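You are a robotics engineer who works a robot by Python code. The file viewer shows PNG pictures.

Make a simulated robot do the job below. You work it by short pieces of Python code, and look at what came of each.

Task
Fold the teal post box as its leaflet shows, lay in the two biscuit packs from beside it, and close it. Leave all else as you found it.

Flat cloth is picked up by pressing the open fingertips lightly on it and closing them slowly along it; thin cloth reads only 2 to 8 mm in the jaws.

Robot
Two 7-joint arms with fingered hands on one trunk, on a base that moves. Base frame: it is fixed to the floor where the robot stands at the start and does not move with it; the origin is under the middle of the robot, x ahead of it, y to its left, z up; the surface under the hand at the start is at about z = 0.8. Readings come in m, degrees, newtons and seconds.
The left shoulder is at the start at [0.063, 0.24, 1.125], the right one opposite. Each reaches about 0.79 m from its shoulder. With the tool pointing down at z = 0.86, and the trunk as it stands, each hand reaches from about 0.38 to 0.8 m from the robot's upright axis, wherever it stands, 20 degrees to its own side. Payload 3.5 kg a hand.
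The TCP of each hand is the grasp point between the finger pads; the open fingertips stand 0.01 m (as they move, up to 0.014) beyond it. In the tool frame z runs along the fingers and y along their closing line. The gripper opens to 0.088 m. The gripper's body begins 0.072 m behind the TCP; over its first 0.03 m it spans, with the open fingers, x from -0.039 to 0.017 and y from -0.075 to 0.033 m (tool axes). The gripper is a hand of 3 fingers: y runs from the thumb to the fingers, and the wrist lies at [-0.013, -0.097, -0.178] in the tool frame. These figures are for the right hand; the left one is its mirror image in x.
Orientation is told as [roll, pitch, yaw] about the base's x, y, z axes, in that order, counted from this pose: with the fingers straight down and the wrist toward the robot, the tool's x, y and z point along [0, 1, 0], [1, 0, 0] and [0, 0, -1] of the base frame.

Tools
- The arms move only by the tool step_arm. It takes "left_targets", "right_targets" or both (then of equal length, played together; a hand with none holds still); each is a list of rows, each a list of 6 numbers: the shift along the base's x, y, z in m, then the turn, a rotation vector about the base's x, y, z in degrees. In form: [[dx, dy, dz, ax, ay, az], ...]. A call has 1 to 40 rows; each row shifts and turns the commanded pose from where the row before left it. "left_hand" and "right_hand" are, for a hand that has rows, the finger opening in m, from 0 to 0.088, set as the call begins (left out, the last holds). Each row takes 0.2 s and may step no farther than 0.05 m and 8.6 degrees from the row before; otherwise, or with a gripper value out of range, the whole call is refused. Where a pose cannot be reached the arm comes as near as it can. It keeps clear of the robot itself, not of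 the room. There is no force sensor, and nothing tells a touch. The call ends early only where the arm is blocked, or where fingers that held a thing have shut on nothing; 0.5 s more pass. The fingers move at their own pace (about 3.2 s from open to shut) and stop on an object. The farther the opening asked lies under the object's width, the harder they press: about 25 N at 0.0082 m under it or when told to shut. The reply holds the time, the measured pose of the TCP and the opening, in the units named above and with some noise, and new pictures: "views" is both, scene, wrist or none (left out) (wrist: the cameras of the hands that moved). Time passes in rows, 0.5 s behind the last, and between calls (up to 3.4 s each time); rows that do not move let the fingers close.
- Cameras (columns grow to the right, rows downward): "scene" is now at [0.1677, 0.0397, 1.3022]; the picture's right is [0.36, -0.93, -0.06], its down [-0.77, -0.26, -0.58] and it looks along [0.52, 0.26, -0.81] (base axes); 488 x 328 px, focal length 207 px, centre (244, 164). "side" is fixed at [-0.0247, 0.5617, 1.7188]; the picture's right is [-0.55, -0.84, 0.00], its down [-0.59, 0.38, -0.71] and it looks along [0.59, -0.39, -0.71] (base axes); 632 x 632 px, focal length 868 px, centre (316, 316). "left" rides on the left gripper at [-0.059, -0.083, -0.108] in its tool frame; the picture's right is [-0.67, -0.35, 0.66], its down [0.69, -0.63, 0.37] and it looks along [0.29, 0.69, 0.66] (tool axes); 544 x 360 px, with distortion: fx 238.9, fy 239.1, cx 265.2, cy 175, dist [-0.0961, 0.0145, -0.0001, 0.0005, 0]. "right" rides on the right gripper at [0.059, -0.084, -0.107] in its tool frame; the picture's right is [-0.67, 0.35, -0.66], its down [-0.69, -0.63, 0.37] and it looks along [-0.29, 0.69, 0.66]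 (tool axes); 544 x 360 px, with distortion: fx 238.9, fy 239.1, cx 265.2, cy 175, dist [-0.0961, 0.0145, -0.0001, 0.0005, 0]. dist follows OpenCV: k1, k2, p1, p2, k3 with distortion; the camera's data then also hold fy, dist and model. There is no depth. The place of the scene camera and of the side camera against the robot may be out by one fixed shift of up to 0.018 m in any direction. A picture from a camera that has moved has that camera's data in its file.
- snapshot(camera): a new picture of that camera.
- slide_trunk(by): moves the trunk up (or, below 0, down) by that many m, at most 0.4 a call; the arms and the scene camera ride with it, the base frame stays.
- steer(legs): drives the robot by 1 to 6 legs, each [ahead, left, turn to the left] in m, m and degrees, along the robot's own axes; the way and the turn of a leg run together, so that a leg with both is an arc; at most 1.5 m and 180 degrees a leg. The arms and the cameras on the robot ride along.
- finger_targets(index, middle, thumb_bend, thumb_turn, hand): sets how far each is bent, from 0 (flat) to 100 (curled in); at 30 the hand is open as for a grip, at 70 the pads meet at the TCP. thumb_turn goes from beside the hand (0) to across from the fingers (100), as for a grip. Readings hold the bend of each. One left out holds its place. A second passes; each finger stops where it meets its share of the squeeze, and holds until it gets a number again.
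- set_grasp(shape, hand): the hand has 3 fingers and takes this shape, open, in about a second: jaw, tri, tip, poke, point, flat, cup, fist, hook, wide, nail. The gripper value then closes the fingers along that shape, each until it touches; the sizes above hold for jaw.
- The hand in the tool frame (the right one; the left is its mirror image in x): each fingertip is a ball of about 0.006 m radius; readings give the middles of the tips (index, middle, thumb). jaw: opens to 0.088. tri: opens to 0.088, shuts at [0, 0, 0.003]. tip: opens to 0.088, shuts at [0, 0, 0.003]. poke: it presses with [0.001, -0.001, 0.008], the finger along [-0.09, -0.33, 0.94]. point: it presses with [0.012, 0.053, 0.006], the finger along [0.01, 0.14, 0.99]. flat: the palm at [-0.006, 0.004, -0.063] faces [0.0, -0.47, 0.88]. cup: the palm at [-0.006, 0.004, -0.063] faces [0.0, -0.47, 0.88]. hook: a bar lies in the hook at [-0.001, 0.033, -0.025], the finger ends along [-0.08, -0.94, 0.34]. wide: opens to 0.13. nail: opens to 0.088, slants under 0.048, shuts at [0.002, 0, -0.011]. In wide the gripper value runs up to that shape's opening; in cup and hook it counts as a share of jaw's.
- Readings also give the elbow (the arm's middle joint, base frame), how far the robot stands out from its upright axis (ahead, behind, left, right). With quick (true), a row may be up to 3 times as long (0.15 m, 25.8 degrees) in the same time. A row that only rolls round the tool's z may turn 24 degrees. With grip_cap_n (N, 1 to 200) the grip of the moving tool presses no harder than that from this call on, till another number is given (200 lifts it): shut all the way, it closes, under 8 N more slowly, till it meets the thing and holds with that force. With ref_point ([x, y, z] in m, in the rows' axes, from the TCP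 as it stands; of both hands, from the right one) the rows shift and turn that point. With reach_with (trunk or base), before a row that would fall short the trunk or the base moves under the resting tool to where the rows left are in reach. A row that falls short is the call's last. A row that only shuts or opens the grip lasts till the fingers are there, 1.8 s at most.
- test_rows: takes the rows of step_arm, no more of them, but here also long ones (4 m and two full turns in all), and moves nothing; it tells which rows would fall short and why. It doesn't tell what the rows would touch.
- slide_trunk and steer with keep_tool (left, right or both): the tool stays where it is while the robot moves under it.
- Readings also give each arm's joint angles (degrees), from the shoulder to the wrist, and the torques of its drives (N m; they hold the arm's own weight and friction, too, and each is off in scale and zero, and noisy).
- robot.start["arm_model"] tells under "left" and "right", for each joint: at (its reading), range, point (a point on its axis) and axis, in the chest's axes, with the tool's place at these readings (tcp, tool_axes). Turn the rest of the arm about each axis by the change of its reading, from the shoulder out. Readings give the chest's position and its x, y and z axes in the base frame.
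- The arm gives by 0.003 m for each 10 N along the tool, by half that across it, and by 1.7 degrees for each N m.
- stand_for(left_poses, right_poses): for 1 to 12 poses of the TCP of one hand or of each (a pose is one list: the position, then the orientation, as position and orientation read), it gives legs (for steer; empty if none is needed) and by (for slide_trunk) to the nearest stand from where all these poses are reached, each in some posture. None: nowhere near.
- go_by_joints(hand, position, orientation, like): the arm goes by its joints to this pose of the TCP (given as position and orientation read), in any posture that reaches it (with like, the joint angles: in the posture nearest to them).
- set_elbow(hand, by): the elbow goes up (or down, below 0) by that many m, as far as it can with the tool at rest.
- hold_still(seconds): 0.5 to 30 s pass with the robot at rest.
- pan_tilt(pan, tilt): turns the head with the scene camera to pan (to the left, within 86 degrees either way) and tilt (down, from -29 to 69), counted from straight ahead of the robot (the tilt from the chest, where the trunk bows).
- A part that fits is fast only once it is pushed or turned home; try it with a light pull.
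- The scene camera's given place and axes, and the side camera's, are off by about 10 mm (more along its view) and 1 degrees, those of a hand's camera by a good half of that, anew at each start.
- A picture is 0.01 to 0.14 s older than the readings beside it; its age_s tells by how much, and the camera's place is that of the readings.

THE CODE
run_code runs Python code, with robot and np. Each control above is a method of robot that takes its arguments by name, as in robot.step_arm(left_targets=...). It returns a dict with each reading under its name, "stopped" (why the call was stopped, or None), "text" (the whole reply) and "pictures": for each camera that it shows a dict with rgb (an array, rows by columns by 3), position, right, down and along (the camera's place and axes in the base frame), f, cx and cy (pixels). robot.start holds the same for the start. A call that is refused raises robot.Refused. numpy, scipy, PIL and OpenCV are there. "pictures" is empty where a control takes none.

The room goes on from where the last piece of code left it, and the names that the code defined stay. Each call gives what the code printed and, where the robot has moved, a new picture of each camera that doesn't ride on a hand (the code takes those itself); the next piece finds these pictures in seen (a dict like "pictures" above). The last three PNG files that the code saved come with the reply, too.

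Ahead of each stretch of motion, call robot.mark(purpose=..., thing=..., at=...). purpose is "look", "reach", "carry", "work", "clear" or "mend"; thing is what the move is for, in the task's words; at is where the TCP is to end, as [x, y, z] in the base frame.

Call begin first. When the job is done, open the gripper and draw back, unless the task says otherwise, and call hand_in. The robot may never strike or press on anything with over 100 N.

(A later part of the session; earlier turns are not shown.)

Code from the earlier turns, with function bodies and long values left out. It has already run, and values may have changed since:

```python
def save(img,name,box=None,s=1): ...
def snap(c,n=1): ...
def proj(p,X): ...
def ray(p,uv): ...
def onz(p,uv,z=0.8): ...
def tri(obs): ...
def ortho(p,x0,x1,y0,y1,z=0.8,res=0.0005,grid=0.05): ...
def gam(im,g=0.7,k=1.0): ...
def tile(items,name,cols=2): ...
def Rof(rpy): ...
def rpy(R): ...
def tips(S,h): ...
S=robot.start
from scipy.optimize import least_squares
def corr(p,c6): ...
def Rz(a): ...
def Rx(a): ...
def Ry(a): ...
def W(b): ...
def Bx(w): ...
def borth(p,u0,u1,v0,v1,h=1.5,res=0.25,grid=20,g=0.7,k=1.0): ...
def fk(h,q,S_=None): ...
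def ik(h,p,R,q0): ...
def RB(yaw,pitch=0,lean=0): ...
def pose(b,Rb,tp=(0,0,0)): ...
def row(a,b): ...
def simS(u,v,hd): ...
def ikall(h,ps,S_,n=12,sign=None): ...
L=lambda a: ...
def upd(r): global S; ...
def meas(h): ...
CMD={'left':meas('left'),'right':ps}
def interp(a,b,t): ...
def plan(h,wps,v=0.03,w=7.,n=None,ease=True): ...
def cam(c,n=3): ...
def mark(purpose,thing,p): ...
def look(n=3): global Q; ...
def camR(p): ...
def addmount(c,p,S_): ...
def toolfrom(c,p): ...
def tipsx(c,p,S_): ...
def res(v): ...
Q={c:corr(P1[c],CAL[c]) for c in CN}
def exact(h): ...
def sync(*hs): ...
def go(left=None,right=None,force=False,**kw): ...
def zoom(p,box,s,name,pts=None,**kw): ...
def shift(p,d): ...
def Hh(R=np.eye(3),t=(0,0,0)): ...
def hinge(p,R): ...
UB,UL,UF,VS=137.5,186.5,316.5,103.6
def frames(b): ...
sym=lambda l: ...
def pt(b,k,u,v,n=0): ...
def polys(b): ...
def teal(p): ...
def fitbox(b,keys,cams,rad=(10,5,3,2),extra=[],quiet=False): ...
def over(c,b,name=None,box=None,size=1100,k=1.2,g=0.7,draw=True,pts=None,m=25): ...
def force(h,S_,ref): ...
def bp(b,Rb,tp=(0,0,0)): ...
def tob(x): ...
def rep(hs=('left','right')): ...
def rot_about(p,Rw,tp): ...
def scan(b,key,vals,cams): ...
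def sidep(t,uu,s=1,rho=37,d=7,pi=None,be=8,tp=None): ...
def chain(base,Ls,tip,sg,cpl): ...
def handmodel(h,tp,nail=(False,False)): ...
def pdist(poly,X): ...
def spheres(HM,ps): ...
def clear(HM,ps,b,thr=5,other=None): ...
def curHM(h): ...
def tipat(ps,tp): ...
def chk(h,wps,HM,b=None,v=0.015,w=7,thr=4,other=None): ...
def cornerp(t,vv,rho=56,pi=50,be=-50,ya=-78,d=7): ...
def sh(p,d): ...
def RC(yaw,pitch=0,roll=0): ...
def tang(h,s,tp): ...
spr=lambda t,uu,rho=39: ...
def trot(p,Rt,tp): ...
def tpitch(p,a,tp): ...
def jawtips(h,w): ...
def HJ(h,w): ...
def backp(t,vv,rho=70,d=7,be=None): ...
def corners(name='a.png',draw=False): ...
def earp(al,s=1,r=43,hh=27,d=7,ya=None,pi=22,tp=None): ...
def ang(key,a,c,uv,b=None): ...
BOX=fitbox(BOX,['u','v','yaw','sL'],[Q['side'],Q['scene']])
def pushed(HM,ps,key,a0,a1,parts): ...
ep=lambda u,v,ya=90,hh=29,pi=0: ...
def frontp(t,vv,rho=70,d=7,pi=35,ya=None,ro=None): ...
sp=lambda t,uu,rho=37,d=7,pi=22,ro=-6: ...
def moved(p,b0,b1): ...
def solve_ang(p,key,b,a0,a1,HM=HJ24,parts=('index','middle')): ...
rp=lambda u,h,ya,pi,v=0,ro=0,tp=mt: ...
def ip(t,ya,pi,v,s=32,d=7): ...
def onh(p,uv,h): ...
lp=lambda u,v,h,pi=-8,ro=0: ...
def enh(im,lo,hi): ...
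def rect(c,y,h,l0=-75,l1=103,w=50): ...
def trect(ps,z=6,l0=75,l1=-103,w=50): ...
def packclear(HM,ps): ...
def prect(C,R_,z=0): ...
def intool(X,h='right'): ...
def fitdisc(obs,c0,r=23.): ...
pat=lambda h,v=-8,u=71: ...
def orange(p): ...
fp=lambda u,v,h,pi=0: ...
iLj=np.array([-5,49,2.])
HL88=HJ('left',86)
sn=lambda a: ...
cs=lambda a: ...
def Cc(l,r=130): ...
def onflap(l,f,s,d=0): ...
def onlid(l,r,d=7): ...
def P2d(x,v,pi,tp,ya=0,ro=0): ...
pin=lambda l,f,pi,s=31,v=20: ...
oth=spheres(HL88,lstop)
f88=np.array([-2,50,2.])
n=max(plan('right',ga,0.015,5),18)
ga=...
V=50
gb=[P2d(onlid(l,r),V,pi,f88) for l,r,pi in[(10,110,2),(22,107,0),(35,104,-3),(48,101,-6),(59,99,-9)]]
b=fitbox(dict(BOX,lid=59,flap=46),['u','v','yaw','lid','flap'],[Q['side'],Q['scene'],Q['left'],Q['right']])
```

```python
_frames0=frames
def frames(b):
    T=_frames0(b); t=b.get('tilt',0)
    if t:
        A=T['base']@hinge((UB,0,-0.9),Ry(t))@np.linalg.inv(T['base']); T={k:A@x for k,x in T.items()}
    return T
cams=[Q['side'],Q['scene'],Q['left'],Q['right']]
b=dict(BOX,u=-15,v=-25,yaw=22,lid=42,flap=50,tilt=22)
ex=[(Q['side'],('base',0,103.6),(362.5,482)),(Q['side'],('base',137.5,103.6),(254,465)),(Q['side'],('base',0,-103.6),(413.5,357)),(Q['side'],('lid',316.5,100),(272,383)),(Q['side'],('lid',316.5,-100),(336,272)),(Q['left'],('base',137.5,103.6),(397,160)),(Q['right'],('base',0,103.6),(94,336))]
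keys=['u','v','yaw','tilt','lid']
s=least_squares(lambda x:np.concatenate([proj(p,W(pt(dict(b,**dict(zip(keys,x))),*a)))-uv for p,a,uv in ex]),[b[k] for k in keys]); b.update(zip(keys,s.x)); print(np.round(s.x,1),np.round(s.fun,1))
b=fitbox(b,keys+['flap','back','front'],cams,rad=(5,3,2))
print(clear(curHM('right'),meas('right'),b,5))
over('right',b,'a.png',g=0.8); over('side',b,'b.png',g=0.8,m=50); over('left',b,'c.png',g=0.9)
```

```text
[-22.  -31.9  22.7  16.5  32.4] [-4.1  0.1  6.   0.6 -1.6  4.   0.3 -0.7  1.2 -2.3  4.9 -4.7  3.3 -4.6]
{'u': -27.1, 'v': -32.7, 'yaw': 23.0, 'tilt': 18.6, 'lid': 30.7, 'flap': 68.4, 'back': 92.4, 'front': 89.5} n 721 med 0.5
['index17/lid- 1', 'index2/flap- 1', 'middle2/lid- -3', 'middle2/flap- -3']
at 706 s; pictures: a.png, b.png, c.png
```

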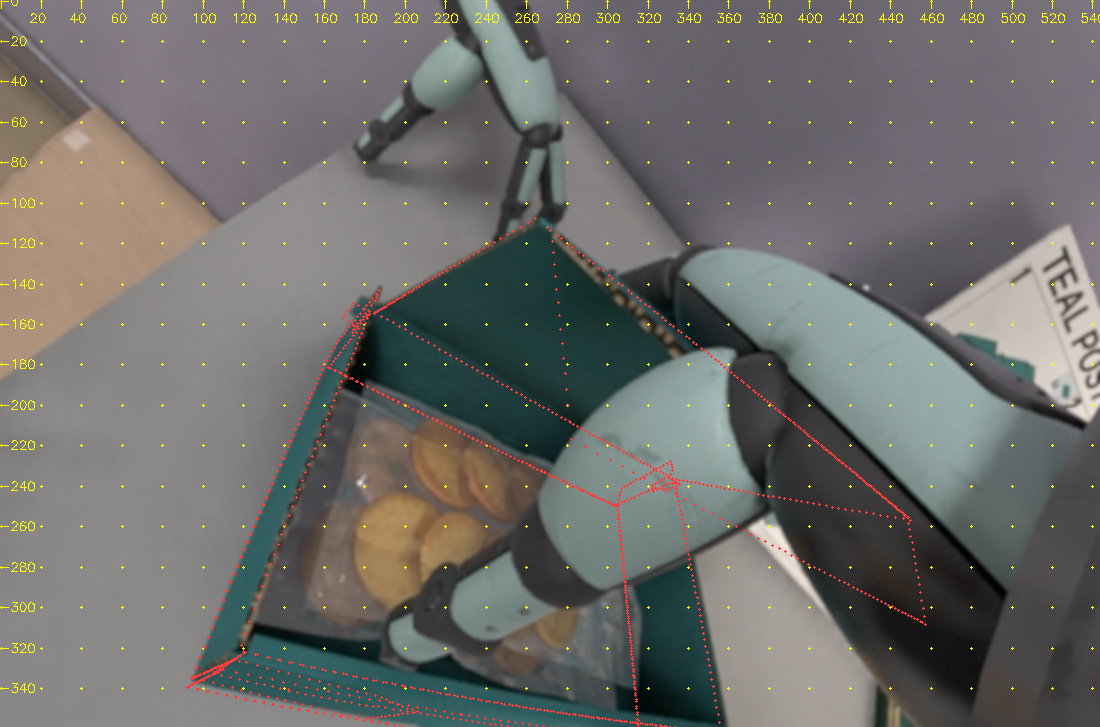

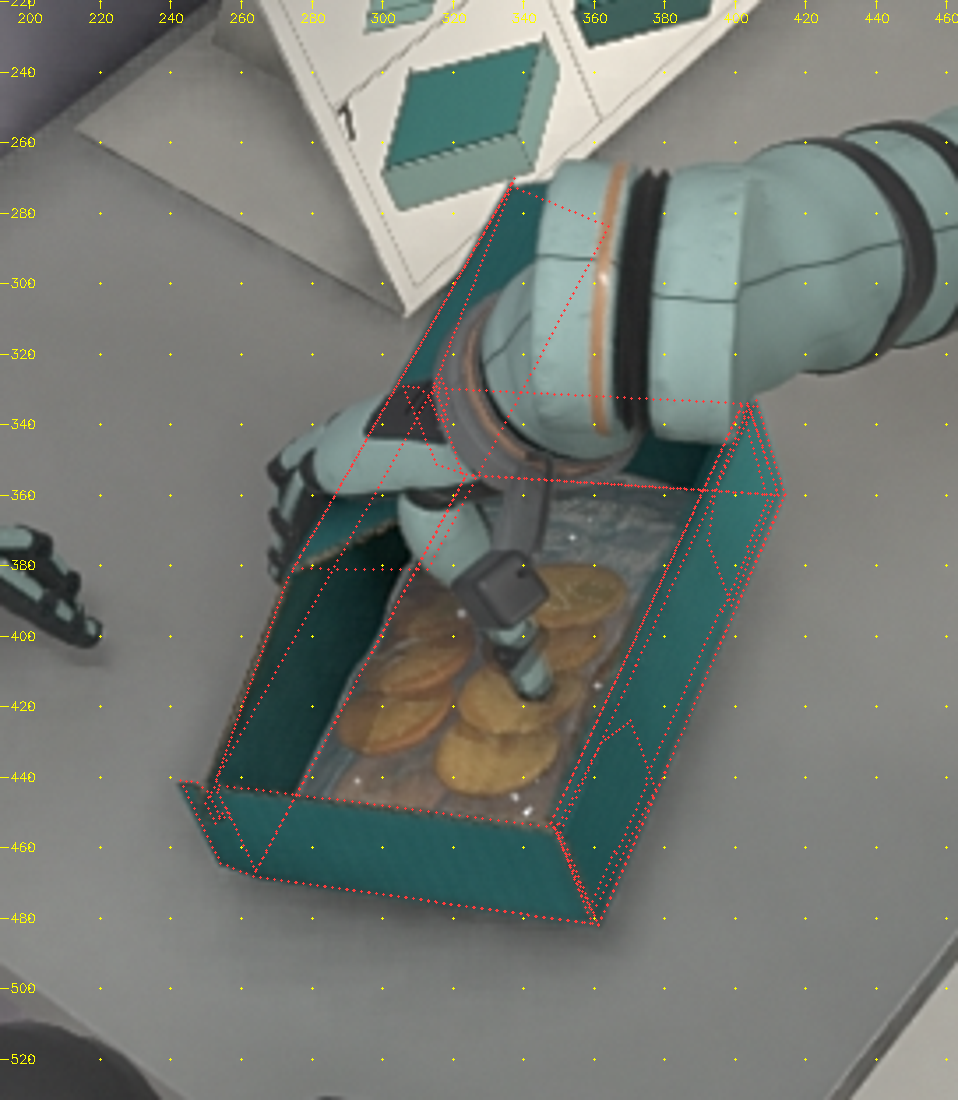

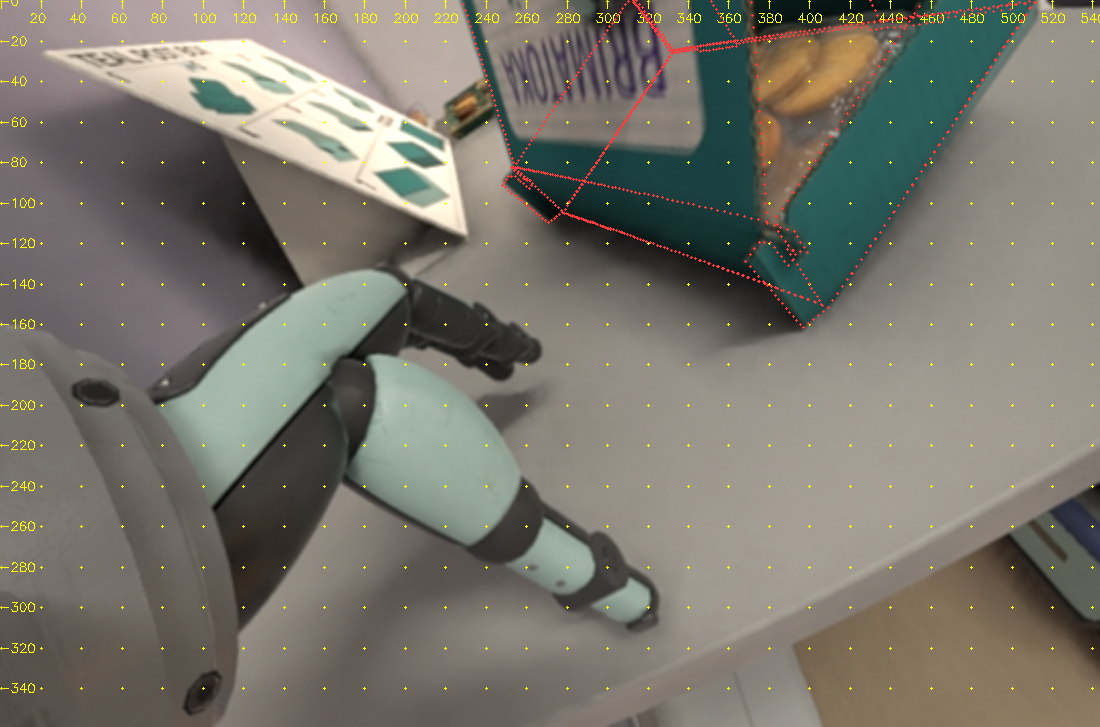

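```python
c0=CMD['right']
mark('mend','teal post box',shift(c0,(0,0,24)))
rows=[[0,0,d/1000,0,0,0] for d in [3,3,2,1.5,1,1,1,1,1,1,1,1,1.5,2,2]]
upd(robot.step_arm(right_targets=rows)); CMD['right']=shift(c0,(0,0,24)); rep(['right'])
look(2); cams=[Q['side'],Q['scene'],Q['left'],Q['right']]
b=fitbox(dict(b,tilt=0,lid=10,flap=50,back=90,front=89),['u','v','yaw','lid','flap'],cams)
b=fitbox(b,['u','v','yaw','lid','flap','tilt','back','front','sL','sR'],cams,rad=(5,3,2))
print(clear(curHM('right'),meas('right'),b,8))
over('right',b,'a.png',g=0.8); over('side',b,'b.png',g=0.8,m=50); over('left',b,'c.png',g=0.9)
```

```text
right err [-0.9 -0.9  1.4] [-0.3 -0.3  0.2] w 0.0835 [32.0, 32.0, 22.0, 98.0] 
   tips(box) [[50.7, 56.1, 131.4], [53.1, 42.0, 131.3], [-41.8, 51.1, 147.4]] in tool [[4.8, 45.8, 3.7], [-9.3, 48.2, 3.6], [0.0, -48.0, 2.1]] 
   q [75.5, 13.7, -51.0, 101.1, 91.9, -139.6, 126.3] tq [11.67, 1.56, 4.83, 0.89, -0.36, -0.12, 0.04]
{'u': -29.8, 'v': -32.3, 'yaw': 21.9, 'lid': 8.8, 'flap': 61.6} n 739 med 0.46
{'u': -29.6, 'v': -32.7, 'yaw': 21.9, 'lid': 8.7, 'flap': 61.9, 'tilt': -0.5, 'back': 89.5, 'front': 91.4, 'sL': 90.2, 'sR': 91.1} n 778 med 0.46
['index17/lid- 3', 'index3/flap- 7', 'middle17/lid- 2', 'middle3/flap- 5', 'thenar8/flap- 5']
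at 709 s; pictures: scene, side, a.png, b.png, c.png
```

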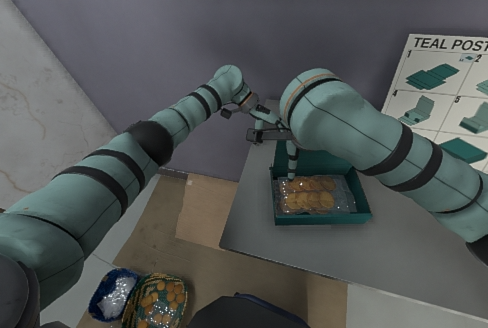

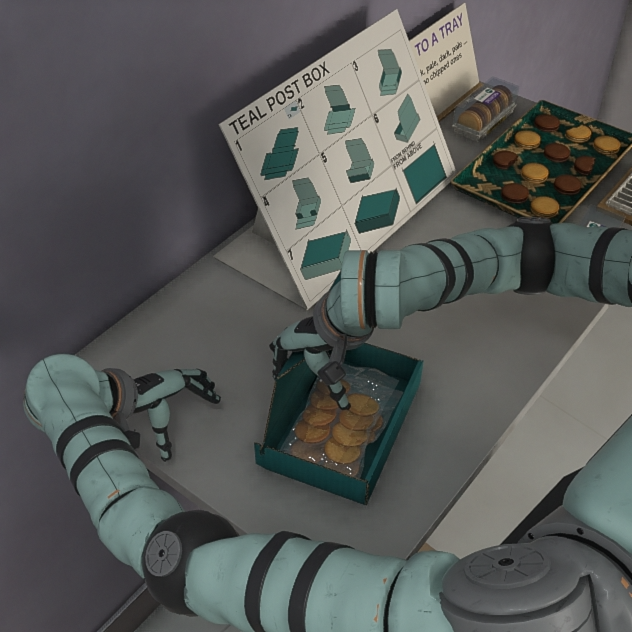

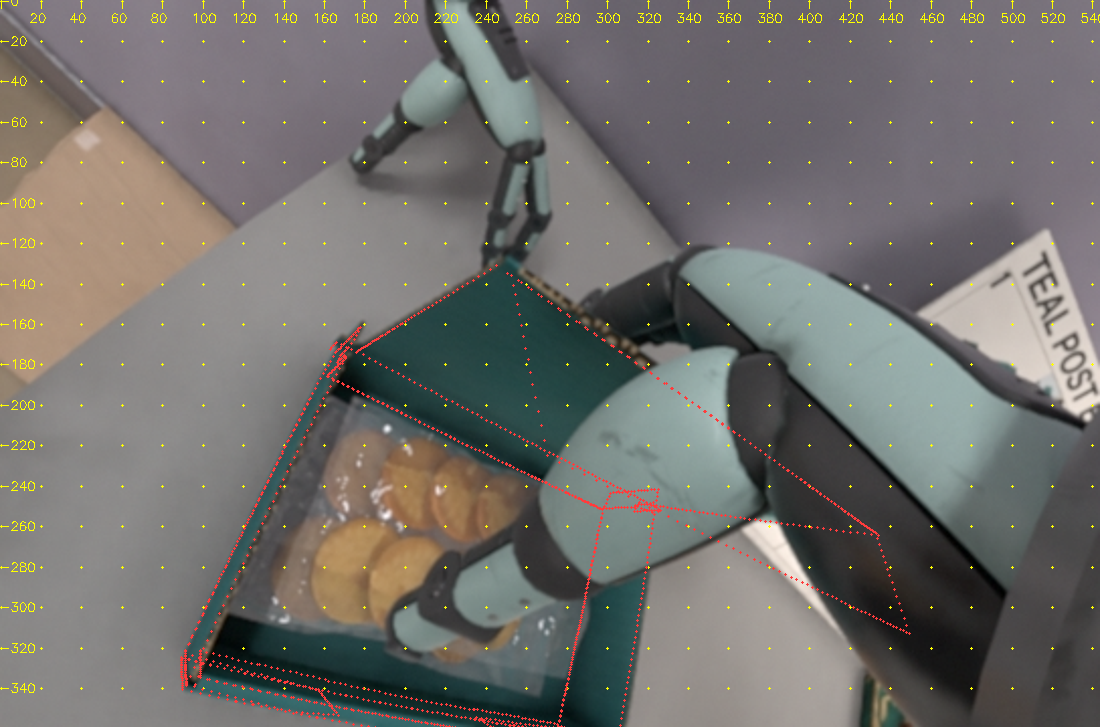

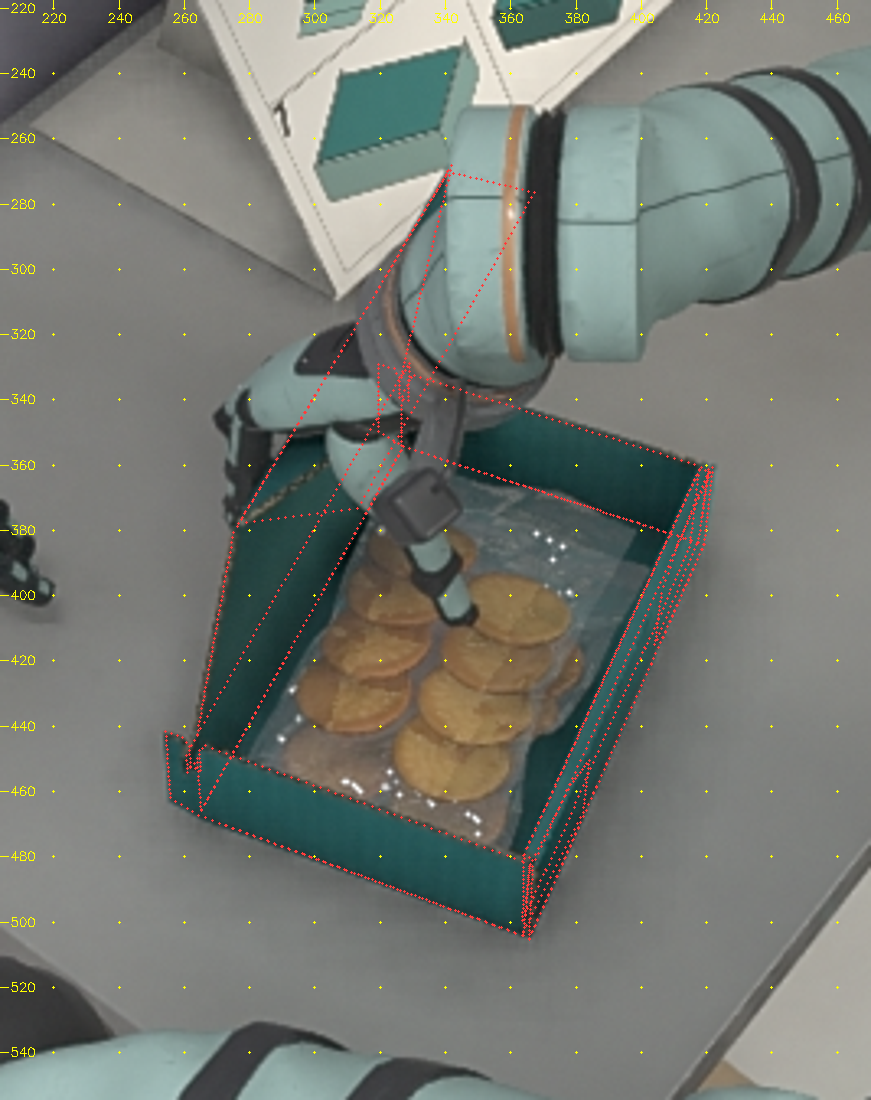

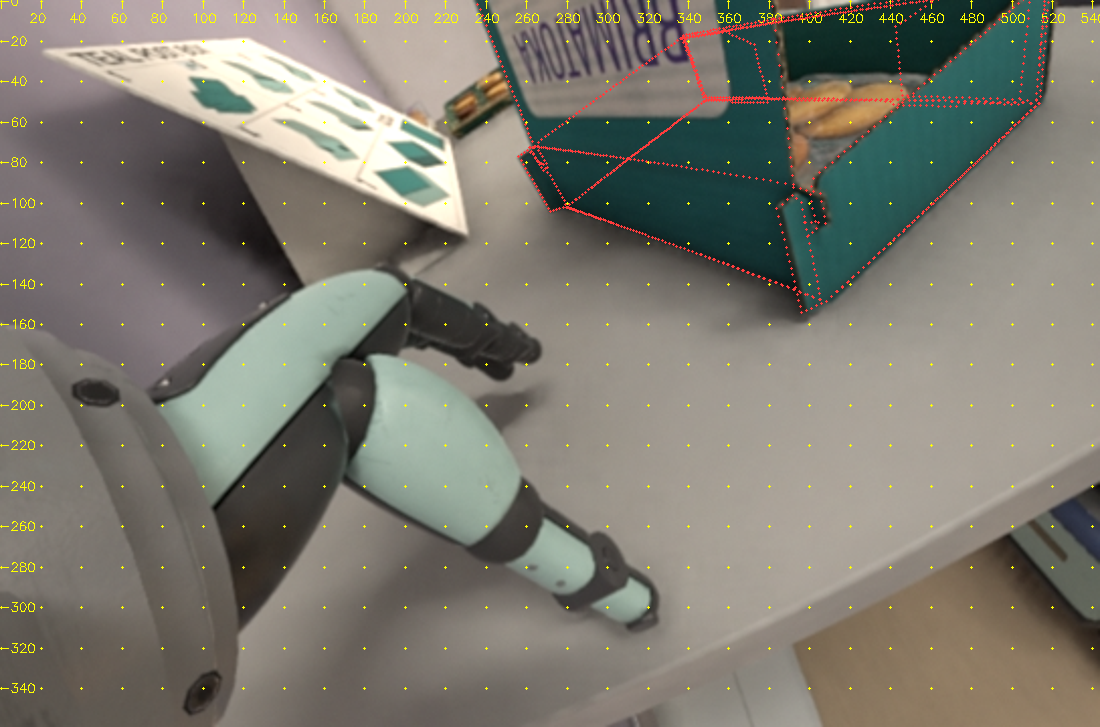

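```python
BOX.update({k:b[k] for k in ('u','v','yaw','lid')}); BOX.update(flap=45)
# flap angle from its left edge in the side picture
for f in (38,42,46,50,54):
    bb=dict(BOX,flap=f); a,c=proj(Q['side'],W(pt(bb,'flap',316.5,96))),proj(Q['side'],W(pt(bb,'flap',358.3,84.3))); print(f,np.round(a,1),np.round(c,1),'y at x=303:',round(a[1]+(303-a[0])*(c[1]-a[1])/(c[0]-a[0]),1))
zoom(Q['side'],(260,335,335,395),13,'a.png',k=1.3,g=0.7)
V=36; t48=np.array([0,-31,3.2]); f48=np.array([-2.5,30.5,3.8]); HJ48=HJ('right',48)
lstop=bp((145.3,50,34),RC(-92,11,-21),iLj); oth=spheres(HL88,lstop)
print(clear(HL88,lstop,BOX,8))
def tpose(l,f,s,pi,d=6.5): return P2d(onflap(l,f,s,d),V,pi,t48)
def fgap(p,l):
    x=tipat(p,f48); q=np.array([x[0]-137.3,x[2]-49.9]); return round(q@[-sn(l),cs(l)]),round(q@[cs(l),sn(l)]-6.75,1)
ha=[shift(CMD['right'],(2,0,35)),shift(CMD['right'],(6,-4,78)),tpose(9,45,36,3,24),tpose(9,45,34,3,10)]
st=[(11,52,34,3),(20,58,33,2),(32,64,32,1),(44,72,31,1),(54,84,30,5),(60,98,29,10),(62,108,28,14)]
hb=[tpose(*x) for x in st]
for w_ in (88,48): print(w_); chk('right',ha,HJ('right',w_),BOX,thr=2,other=oth)
for p,x in zip(hb,st): print(x,fgap(p,x[0]),clear(HJ48,p,dict(BOX,lid=x[0],flap=x[1]),3,oth))
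go(right=ha+hb+[tpose(71,108,28,23),tpose(76,105,24,27)],test=True); go(left=[lstop],test=True)
```

```text
38 [276.9 378.2] [305.9 362.3] y at x=303: 363.9
42 [276.9 378.2] [307.5 364.1] y at x=303: 366.2
46 [276.9 378.2] [309. 366.] y at x=303: 368.3
50 [276.9 378.2] [310.4 367.9] y at x=303: 370.1
54 [276.9 378.2] [311.6 369.8] y at x=303: 371.8
['index17/back- 1', 'index11/lid- 4']
88
  right 11 / 11 ['thumb11/flap+ 2']
48
  right 1 / 11 ['index16/lid+ -7', 'middle14/lid- -7', 'thenar7/flap+ 1']
  right 2 / 11 ['index17/lid- -7', 'middle15/lid- -6']
  right 3 / 11 ['index17/lid- -4', 'middle17/lid+ -6']
  right 4 / 11 ['index17/lid- -1', 'index17/flap- -0', 'middle17/lid- -5', 'middle17/flap- -4']
(11, 52, 34, 3) (147, np.float64(31.3)) ['thumb11/flap- 0']
(20, 58, 33, 2) (133, np.float64(27.0)) ['thumb11/flap- -0']
(32, 64, 32, 1) (118, np.float64(19.7)) ['thumb11/flap- -1']
(44, 72, 31, 1) (103, np.float64(10.3)) ['thumb11/flap- -1']
(54, 84, 30, 5) (93, np.float64(3.9)) ['middle17/lid- 3', 'thumb11/flap- -1']
(60, 98, 29, 10) (85, np.float64(2.7)) ['index17/lid- 2', 'middle17/lid- 1', 'thumb11/flap- -1']
(62, 108, 28, 14) (81, np.float64(5.3)) ['thumb11/flap- -1']
17 every row is in reach
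right fingertips at the last pose, as now bent (base frame): [[0.527, 0.189, 0.893], [0.536, 0.178, 0.894], [0.46, 0.137, 0.851]]
5 every row is in reach
left fingertips at the last pose, as now bent (base frame): [[0.58, 0.241, 0.833], [0.593, 0.244, 0.829], [0.527, 0.321, 0.816]]
at 709 s; pictures: scene, side, a.png
```

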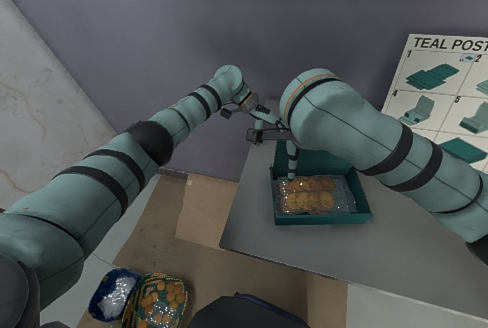

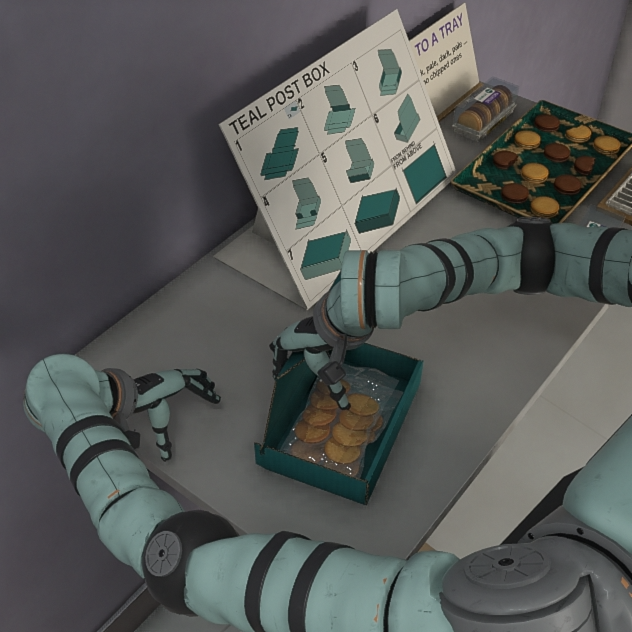

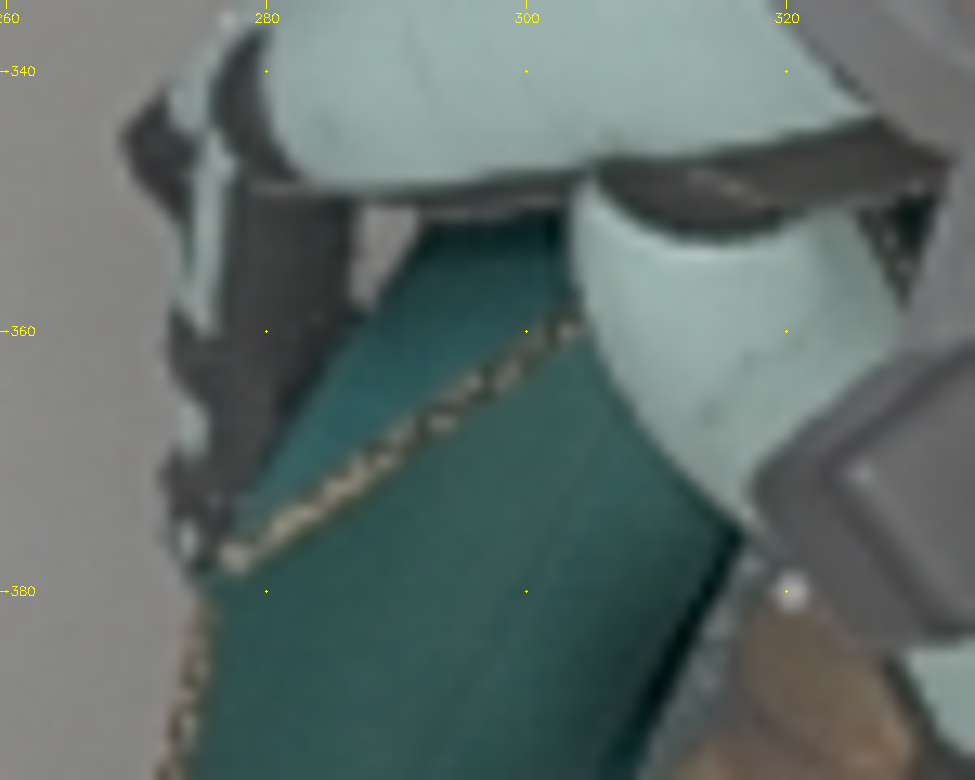

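```python
BOX.update(flap=36)
hov=tpose(8,38,35,3,19)
ha1=[shift(CMD['right'],(2,0,35)),shift(CMD['right'],(10,-4,82))]
chk('left',[sh(lstop,(14,0,0)),lstop],HL88,BOX)
mark('reach','lid flap of the teal post box',hov)
go(left=[sh(lstop,(14,0,0))],right=ha1,v=0.016,quiet=True)
for w_ in (88,48): chk('right',[sh(hov,(-10,2,8)),hov],HJ('right',w_),BOX,thr=3)
go(left=[lstop],right=[sh(hov,(-10,2,8)),hov],rh=0.048,nmin=8)
look(2); cams=[Q['side'],Q['scene'],Q['left'],Q['right']]
b=fitbox(BOX,['u','v','yaw','lid','flap'],cams)
over('right',b,'a.png',g=0.8); over('side',b,'b.png',g=0.8,m=50); over('left',b,'c.png',g=0.9)
```

```text
left 8 / 8 ['index17/back- 1']
["left joints allow a turn about the tool's z of: [70.0, -110.0]", "right joints allow a turn about the tool's z of: [60.0, -130.0]"]
["left joints allow a turn about the tool's z of: [70.0, -120.0]", "right joints allow a turn about the tool's z of: [80.0, -140.0]"]
rows 8 t 713.9
left err [0.1 1.4 0.4] [-0.2  0.1  0.1] w 0.0872 [32.0, 30.0, 30.0, 97.0] 
   tips(box) [[145.8, 54.0, 33.1], [158.2, 49.5, 28.1], [147.0, 149.5, 15.8]] in tool [[-4.8, 46.1, 2.9], [8.7, 50.0, 3.8], [-0.5, -50.9, 0.9]] 
   q [46.3, 45.8, -37.2, 85.7, 122.5, -74.6, -14.9] tq [11.97, 6.87, 5.16, 1.9, 0.5, 0.06, 0.1]
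right err [-1.3 -0.7  0.3] [-0.2  0.1 -0.1] w 0.0485 [48.0, 48.0, 49.0, 100.0] 
   tips(box) [[166.1, 41.1, 218.8], [166.9, 26.7, 219.8], [106.5, 36.0, 218.4]] in tool [[5.3, 29.4, 4.4], [-9.1, 30.3, 3.5], [0.1, -30.2, 1.8]] 
   q [76.6, 16.2, -38.7, 101.6, 79.9, -127.4, 93.6] tq [11.25, 1.41, 3.98, 1.86, -0.28, -0.04, -0.01]
{'u': -30.2, 'v': -31.9, 'yaw': 22.0, 'lid': 10.6, 'flap': 33.1} n 925 med 0.5
at 714 s; pictures: scene, side, a.png, b.png, c.png
```

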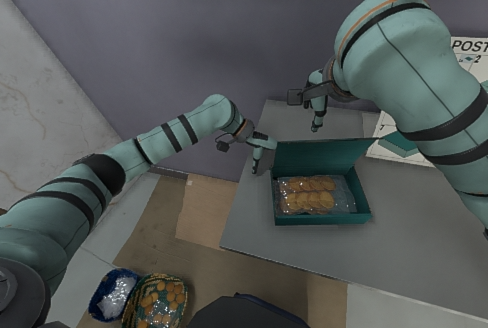

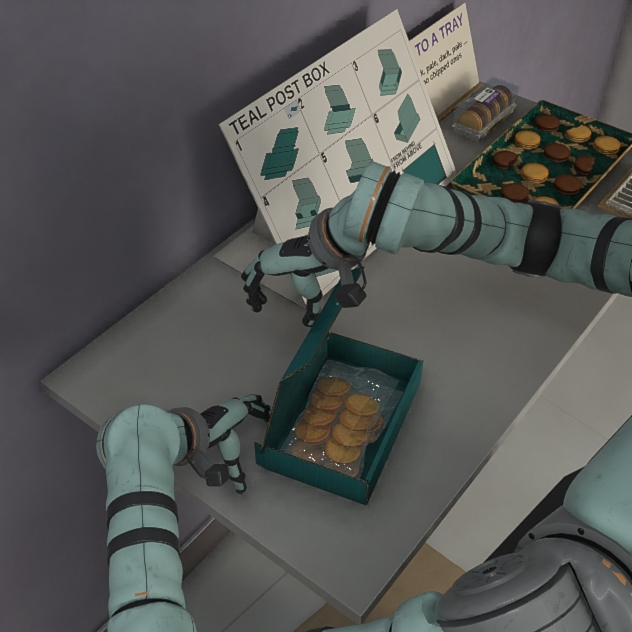

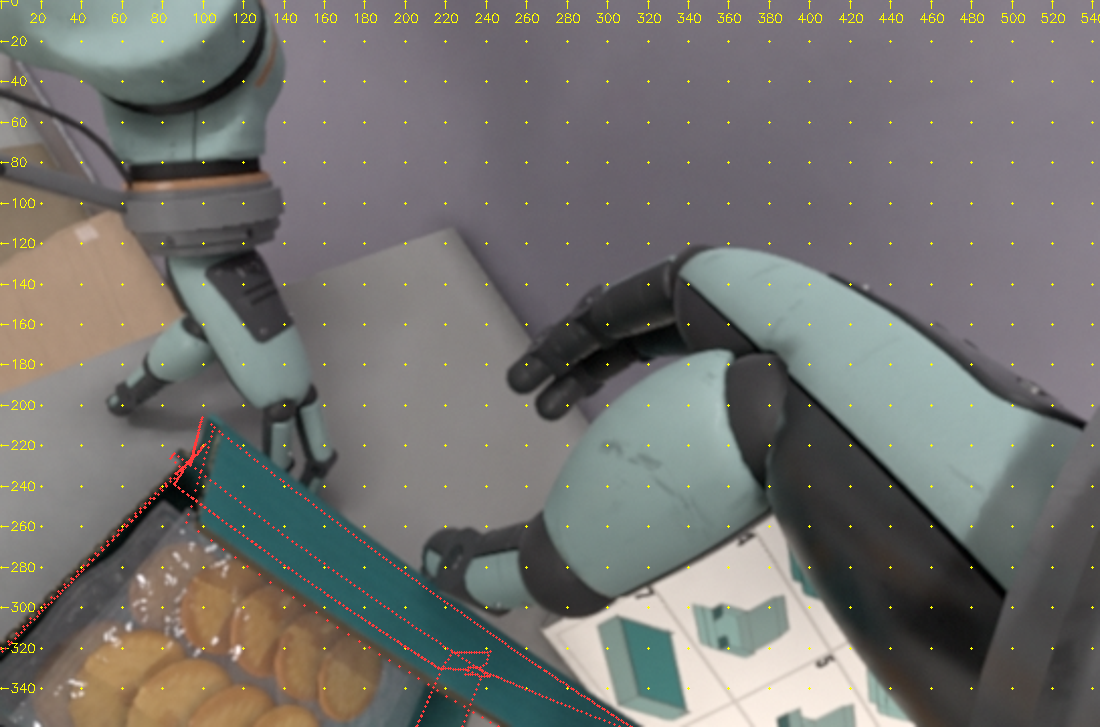

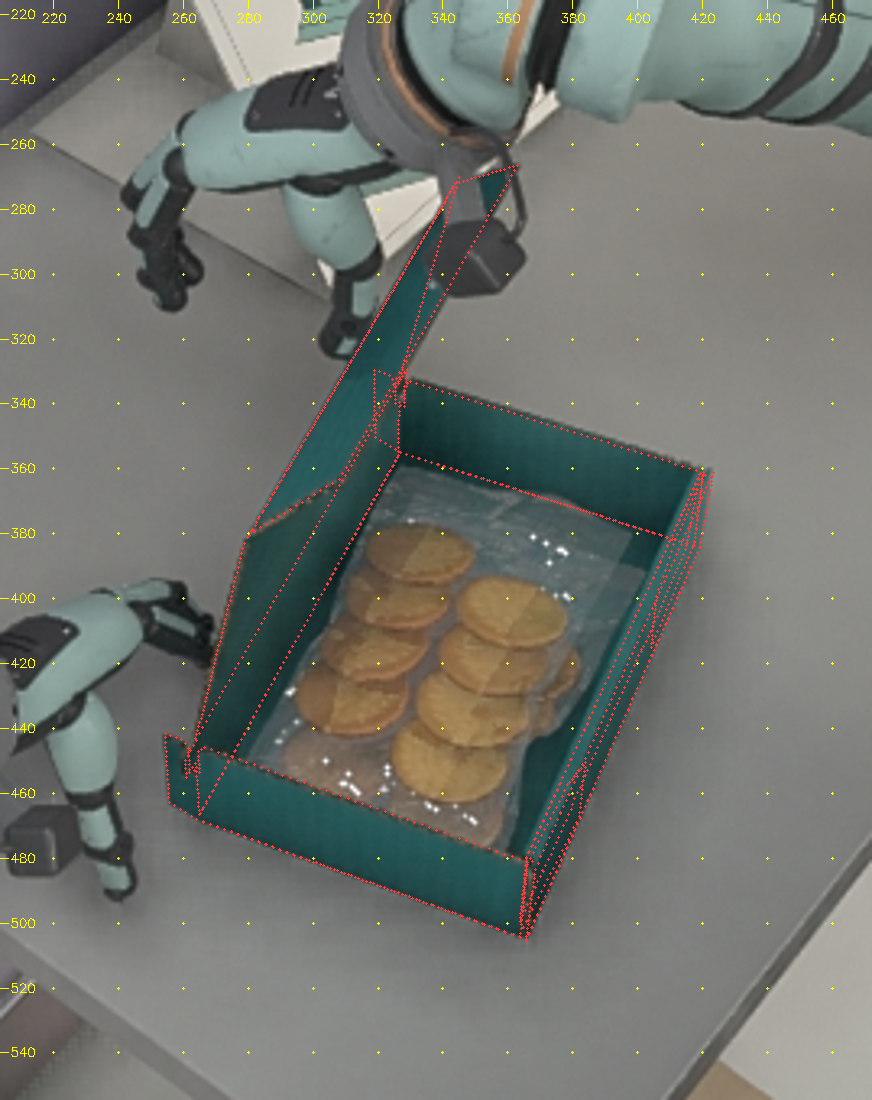

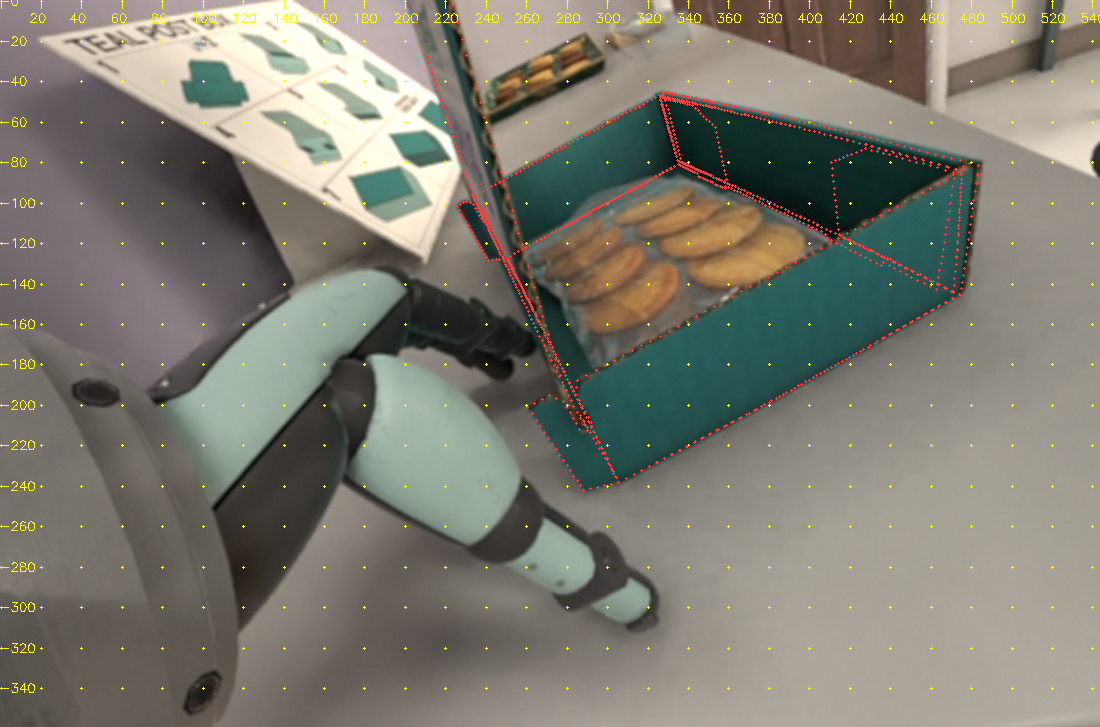

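```python
BOX.update({k:b[k] for k in ('u','v','yaw','lid','flap')}); t48=np.array([0,-30.3,2.5])
st=[(10.6,33,35,3),(16,38,34,3),(25,42,33,2),(35,45,31.8,1),(43,48,30.8,0)]
hb=[tpose(*x) for x in st]
mark('work','lid of the teal post box',tpose(71,108,28,23))
go(right=hb,v=0.008)
look(2); cams=[Q['side'],Q['scene'],Q['left'],Q['right']]
b=fitbox(dict(BOX,lid=43,flap=46),['u','v','yaw','lid','flap'],cams)
def oncontact(b):
    m=meas('right'); X=Bx(m[0]+m[1]@S['right_fingertips'][2]); T=frames(b)['flap']; x=(X-T[:3,3])@T[:3,:3]; print('thumb s,v,d',np.round([x[0]-316.5,x[1],-x[2]],1),'flap tip',np.round(tob(W(pt(b,'flap',358.3,0))),1))
oncontact(b)
over('right',b,'a.png',g=0.8); over('side',b,'b.png',g=0.8,m=50); over('left',b,'c.png',g=0.9)
```

```text
["right joints allow a turn about the tool's z of: [40.0, -150.0]"]
rows 17 t 718.1
right err [-0.9 -1.7  0.7] [-0.3 -0.1 -0. ] w 0.0515 [48.0, 48.0, 45.0, 100.0] 
   tips(box) [[75.9, 40.0, 149.7], [76.8, 25.6, 150.7], [15.5, 35.9, 151.2]] in tool [[5.3, 29.4, 4.4], [-9.1, 30.3, 3.5], [1.2, -31.0, 3.0]] 
   q [65.6, 21.5, -46.7, 121.7, 84.7, -136.6, 110.5] tq [10.32, 1.49, 4.18, 1.58, -0.31, -0.16, 0.03]
{'u': -30.5, 'v': -31.8, 'yaw': 22.1, 'lid': 41.9, 'flap': 54.7} n 854 med 0.74
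thumb s,v,d [33.1 34.9  9.8] flap tip [  8.4   0.2 141.4]
at 718 s; pictures: scene, side, a.png, b.png, c.png
```

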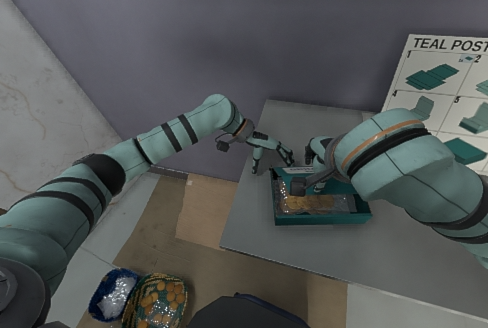

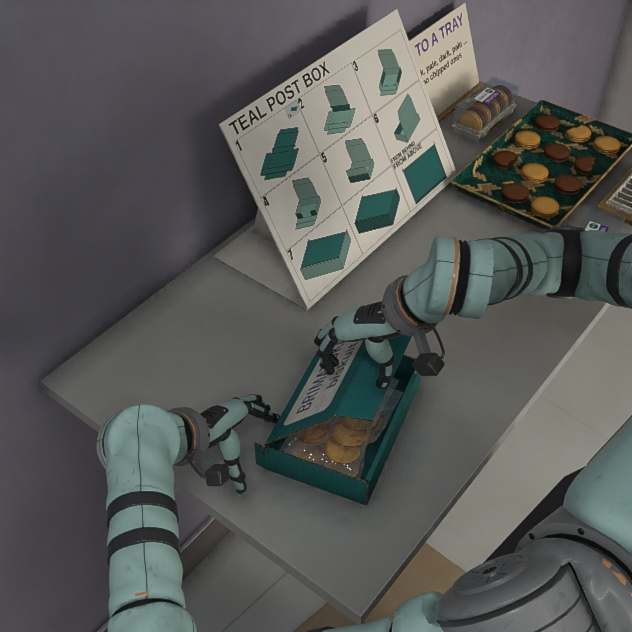

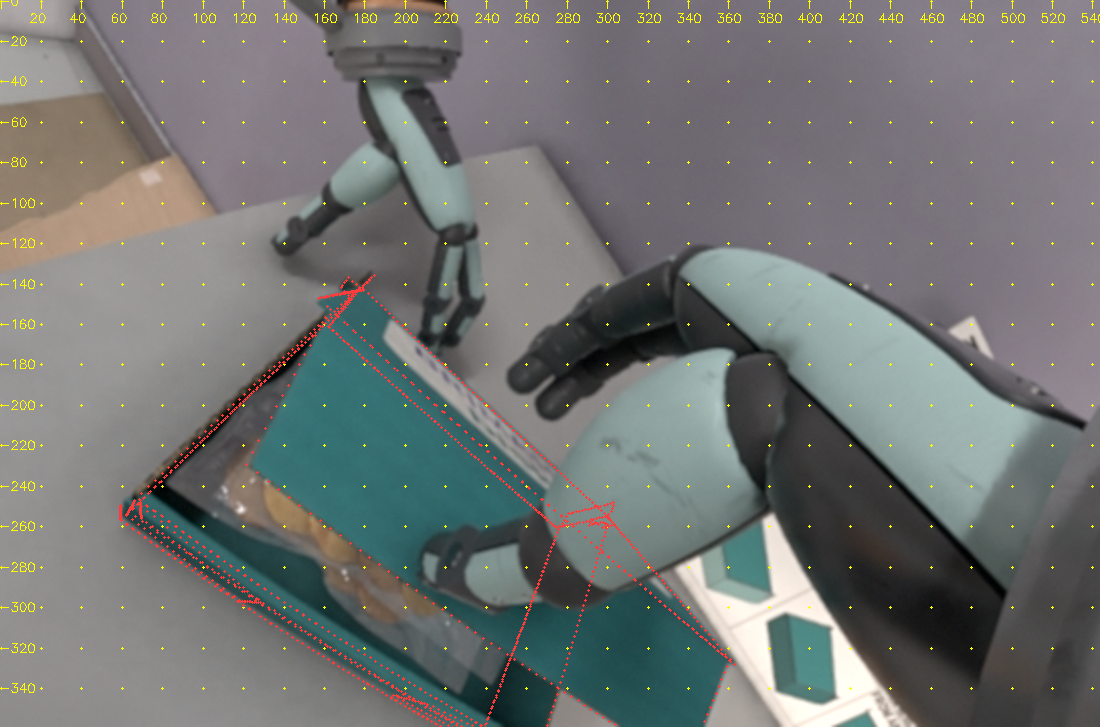

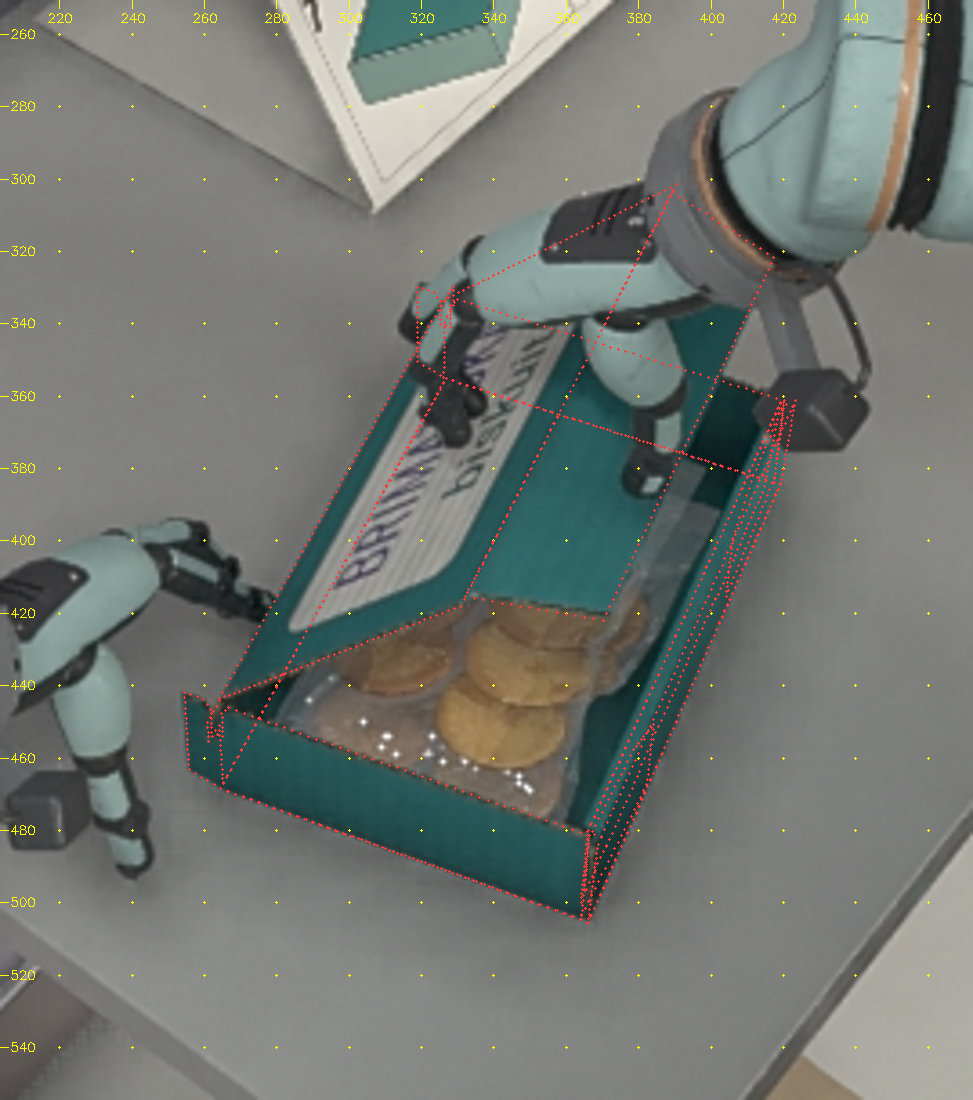

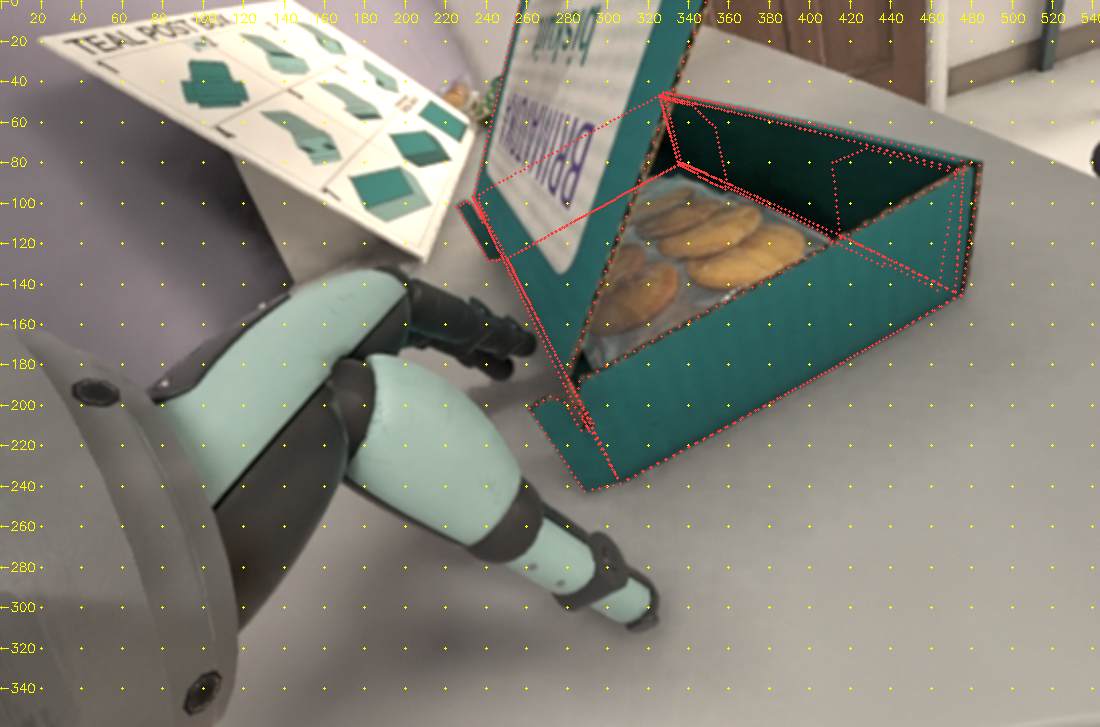

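```python
BOX.update({k:b[k] for k in ('u','v','yaw','lid','flap')})
st=[(49,64,31.5,1,8.5),(55,80,30,5,7.5),(60,96,28.5,10,6),(64,107,27.5,15,4)]
hb=[tpose(*x) for x in st]; print([fgap(p,x[0]) for p,x in zip(hb,st)])
go(right=hb,v=0.007,w=4); rep(['left'])
look(2); cams=[Q['side'],Q['scene'],Q['left'],Q['right']]
b=fitbox(dict(BOX,lid=64,flap=104),['u','v','yaw','lid','flap'],cams)
oncontact(b)
over('right',b,'a.png',g=0.8); over('side',b,'b.png',g=0.8,m=30); over('left',b,'c.png',g=0.9,box=(230,0,544,260))
```

```text
[(105, np.float64(8.4)), (95, np.float64(3.1)), (86, np.float64(2.4)), (79, np.float64(4.7))]
["right joints allow a turn about the tool's z of: [50.0, -320.0]"]
rows 12 t 721.1
right err [-1.9 -2.1  1.5] [-0.4 -0.2  0.1] w 0.0494 [48.0, 48.0, 47.0, 100.0] 
   tips(box) [[67.8, 40.1, 95.4], [68.5, 25.7, 96.6], [9.1, 35.8, 81.2]] in tool [[5.3, 29.4, 4.4], [-9.1, 30.3, 3.5], [1.2, -31.0, 3.0]] 
   q [53.0, 25.9, -58.9, 128.7, 44.6, -114.0, 99.0] tq [9.49, 1.73, 4.27, 1.95, -0.64, -0.23, -0.04]
left err [1.4 0.5 0. ] [-0.1  0.1  0.4] w 0.0869 [31.0, 30.0, 30.0, 97.0] 
   tips(box) [[147.5, 49.5, 33.5], [160.0, 46.7, 27.7], [148.6, 146.6, 15.6]] in tool [[-5.1, 47.8, 2.4], [8.7, 50.0, 3.8], [-0.5, -50.9, 0.9]] 
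   q [46.4, 45.8, -37.2, 85.6, 122.5, -74.6, -14.8] tq [10.84, 6.16, 4.43, 2.45, 0.64, -0.11, 0.09]
{'u': -26.7, 'v': -30.3, 'yaw': 21.7, 'lid': 63.1, 'flap': 100.5} n 686 med 0.53
thumb s,v,d [30.2 35.5  8.7] flap tip [13.6 -0.1 68. ]
at 722 s; pictures: scene, side, a.png, b.png, c.png
```

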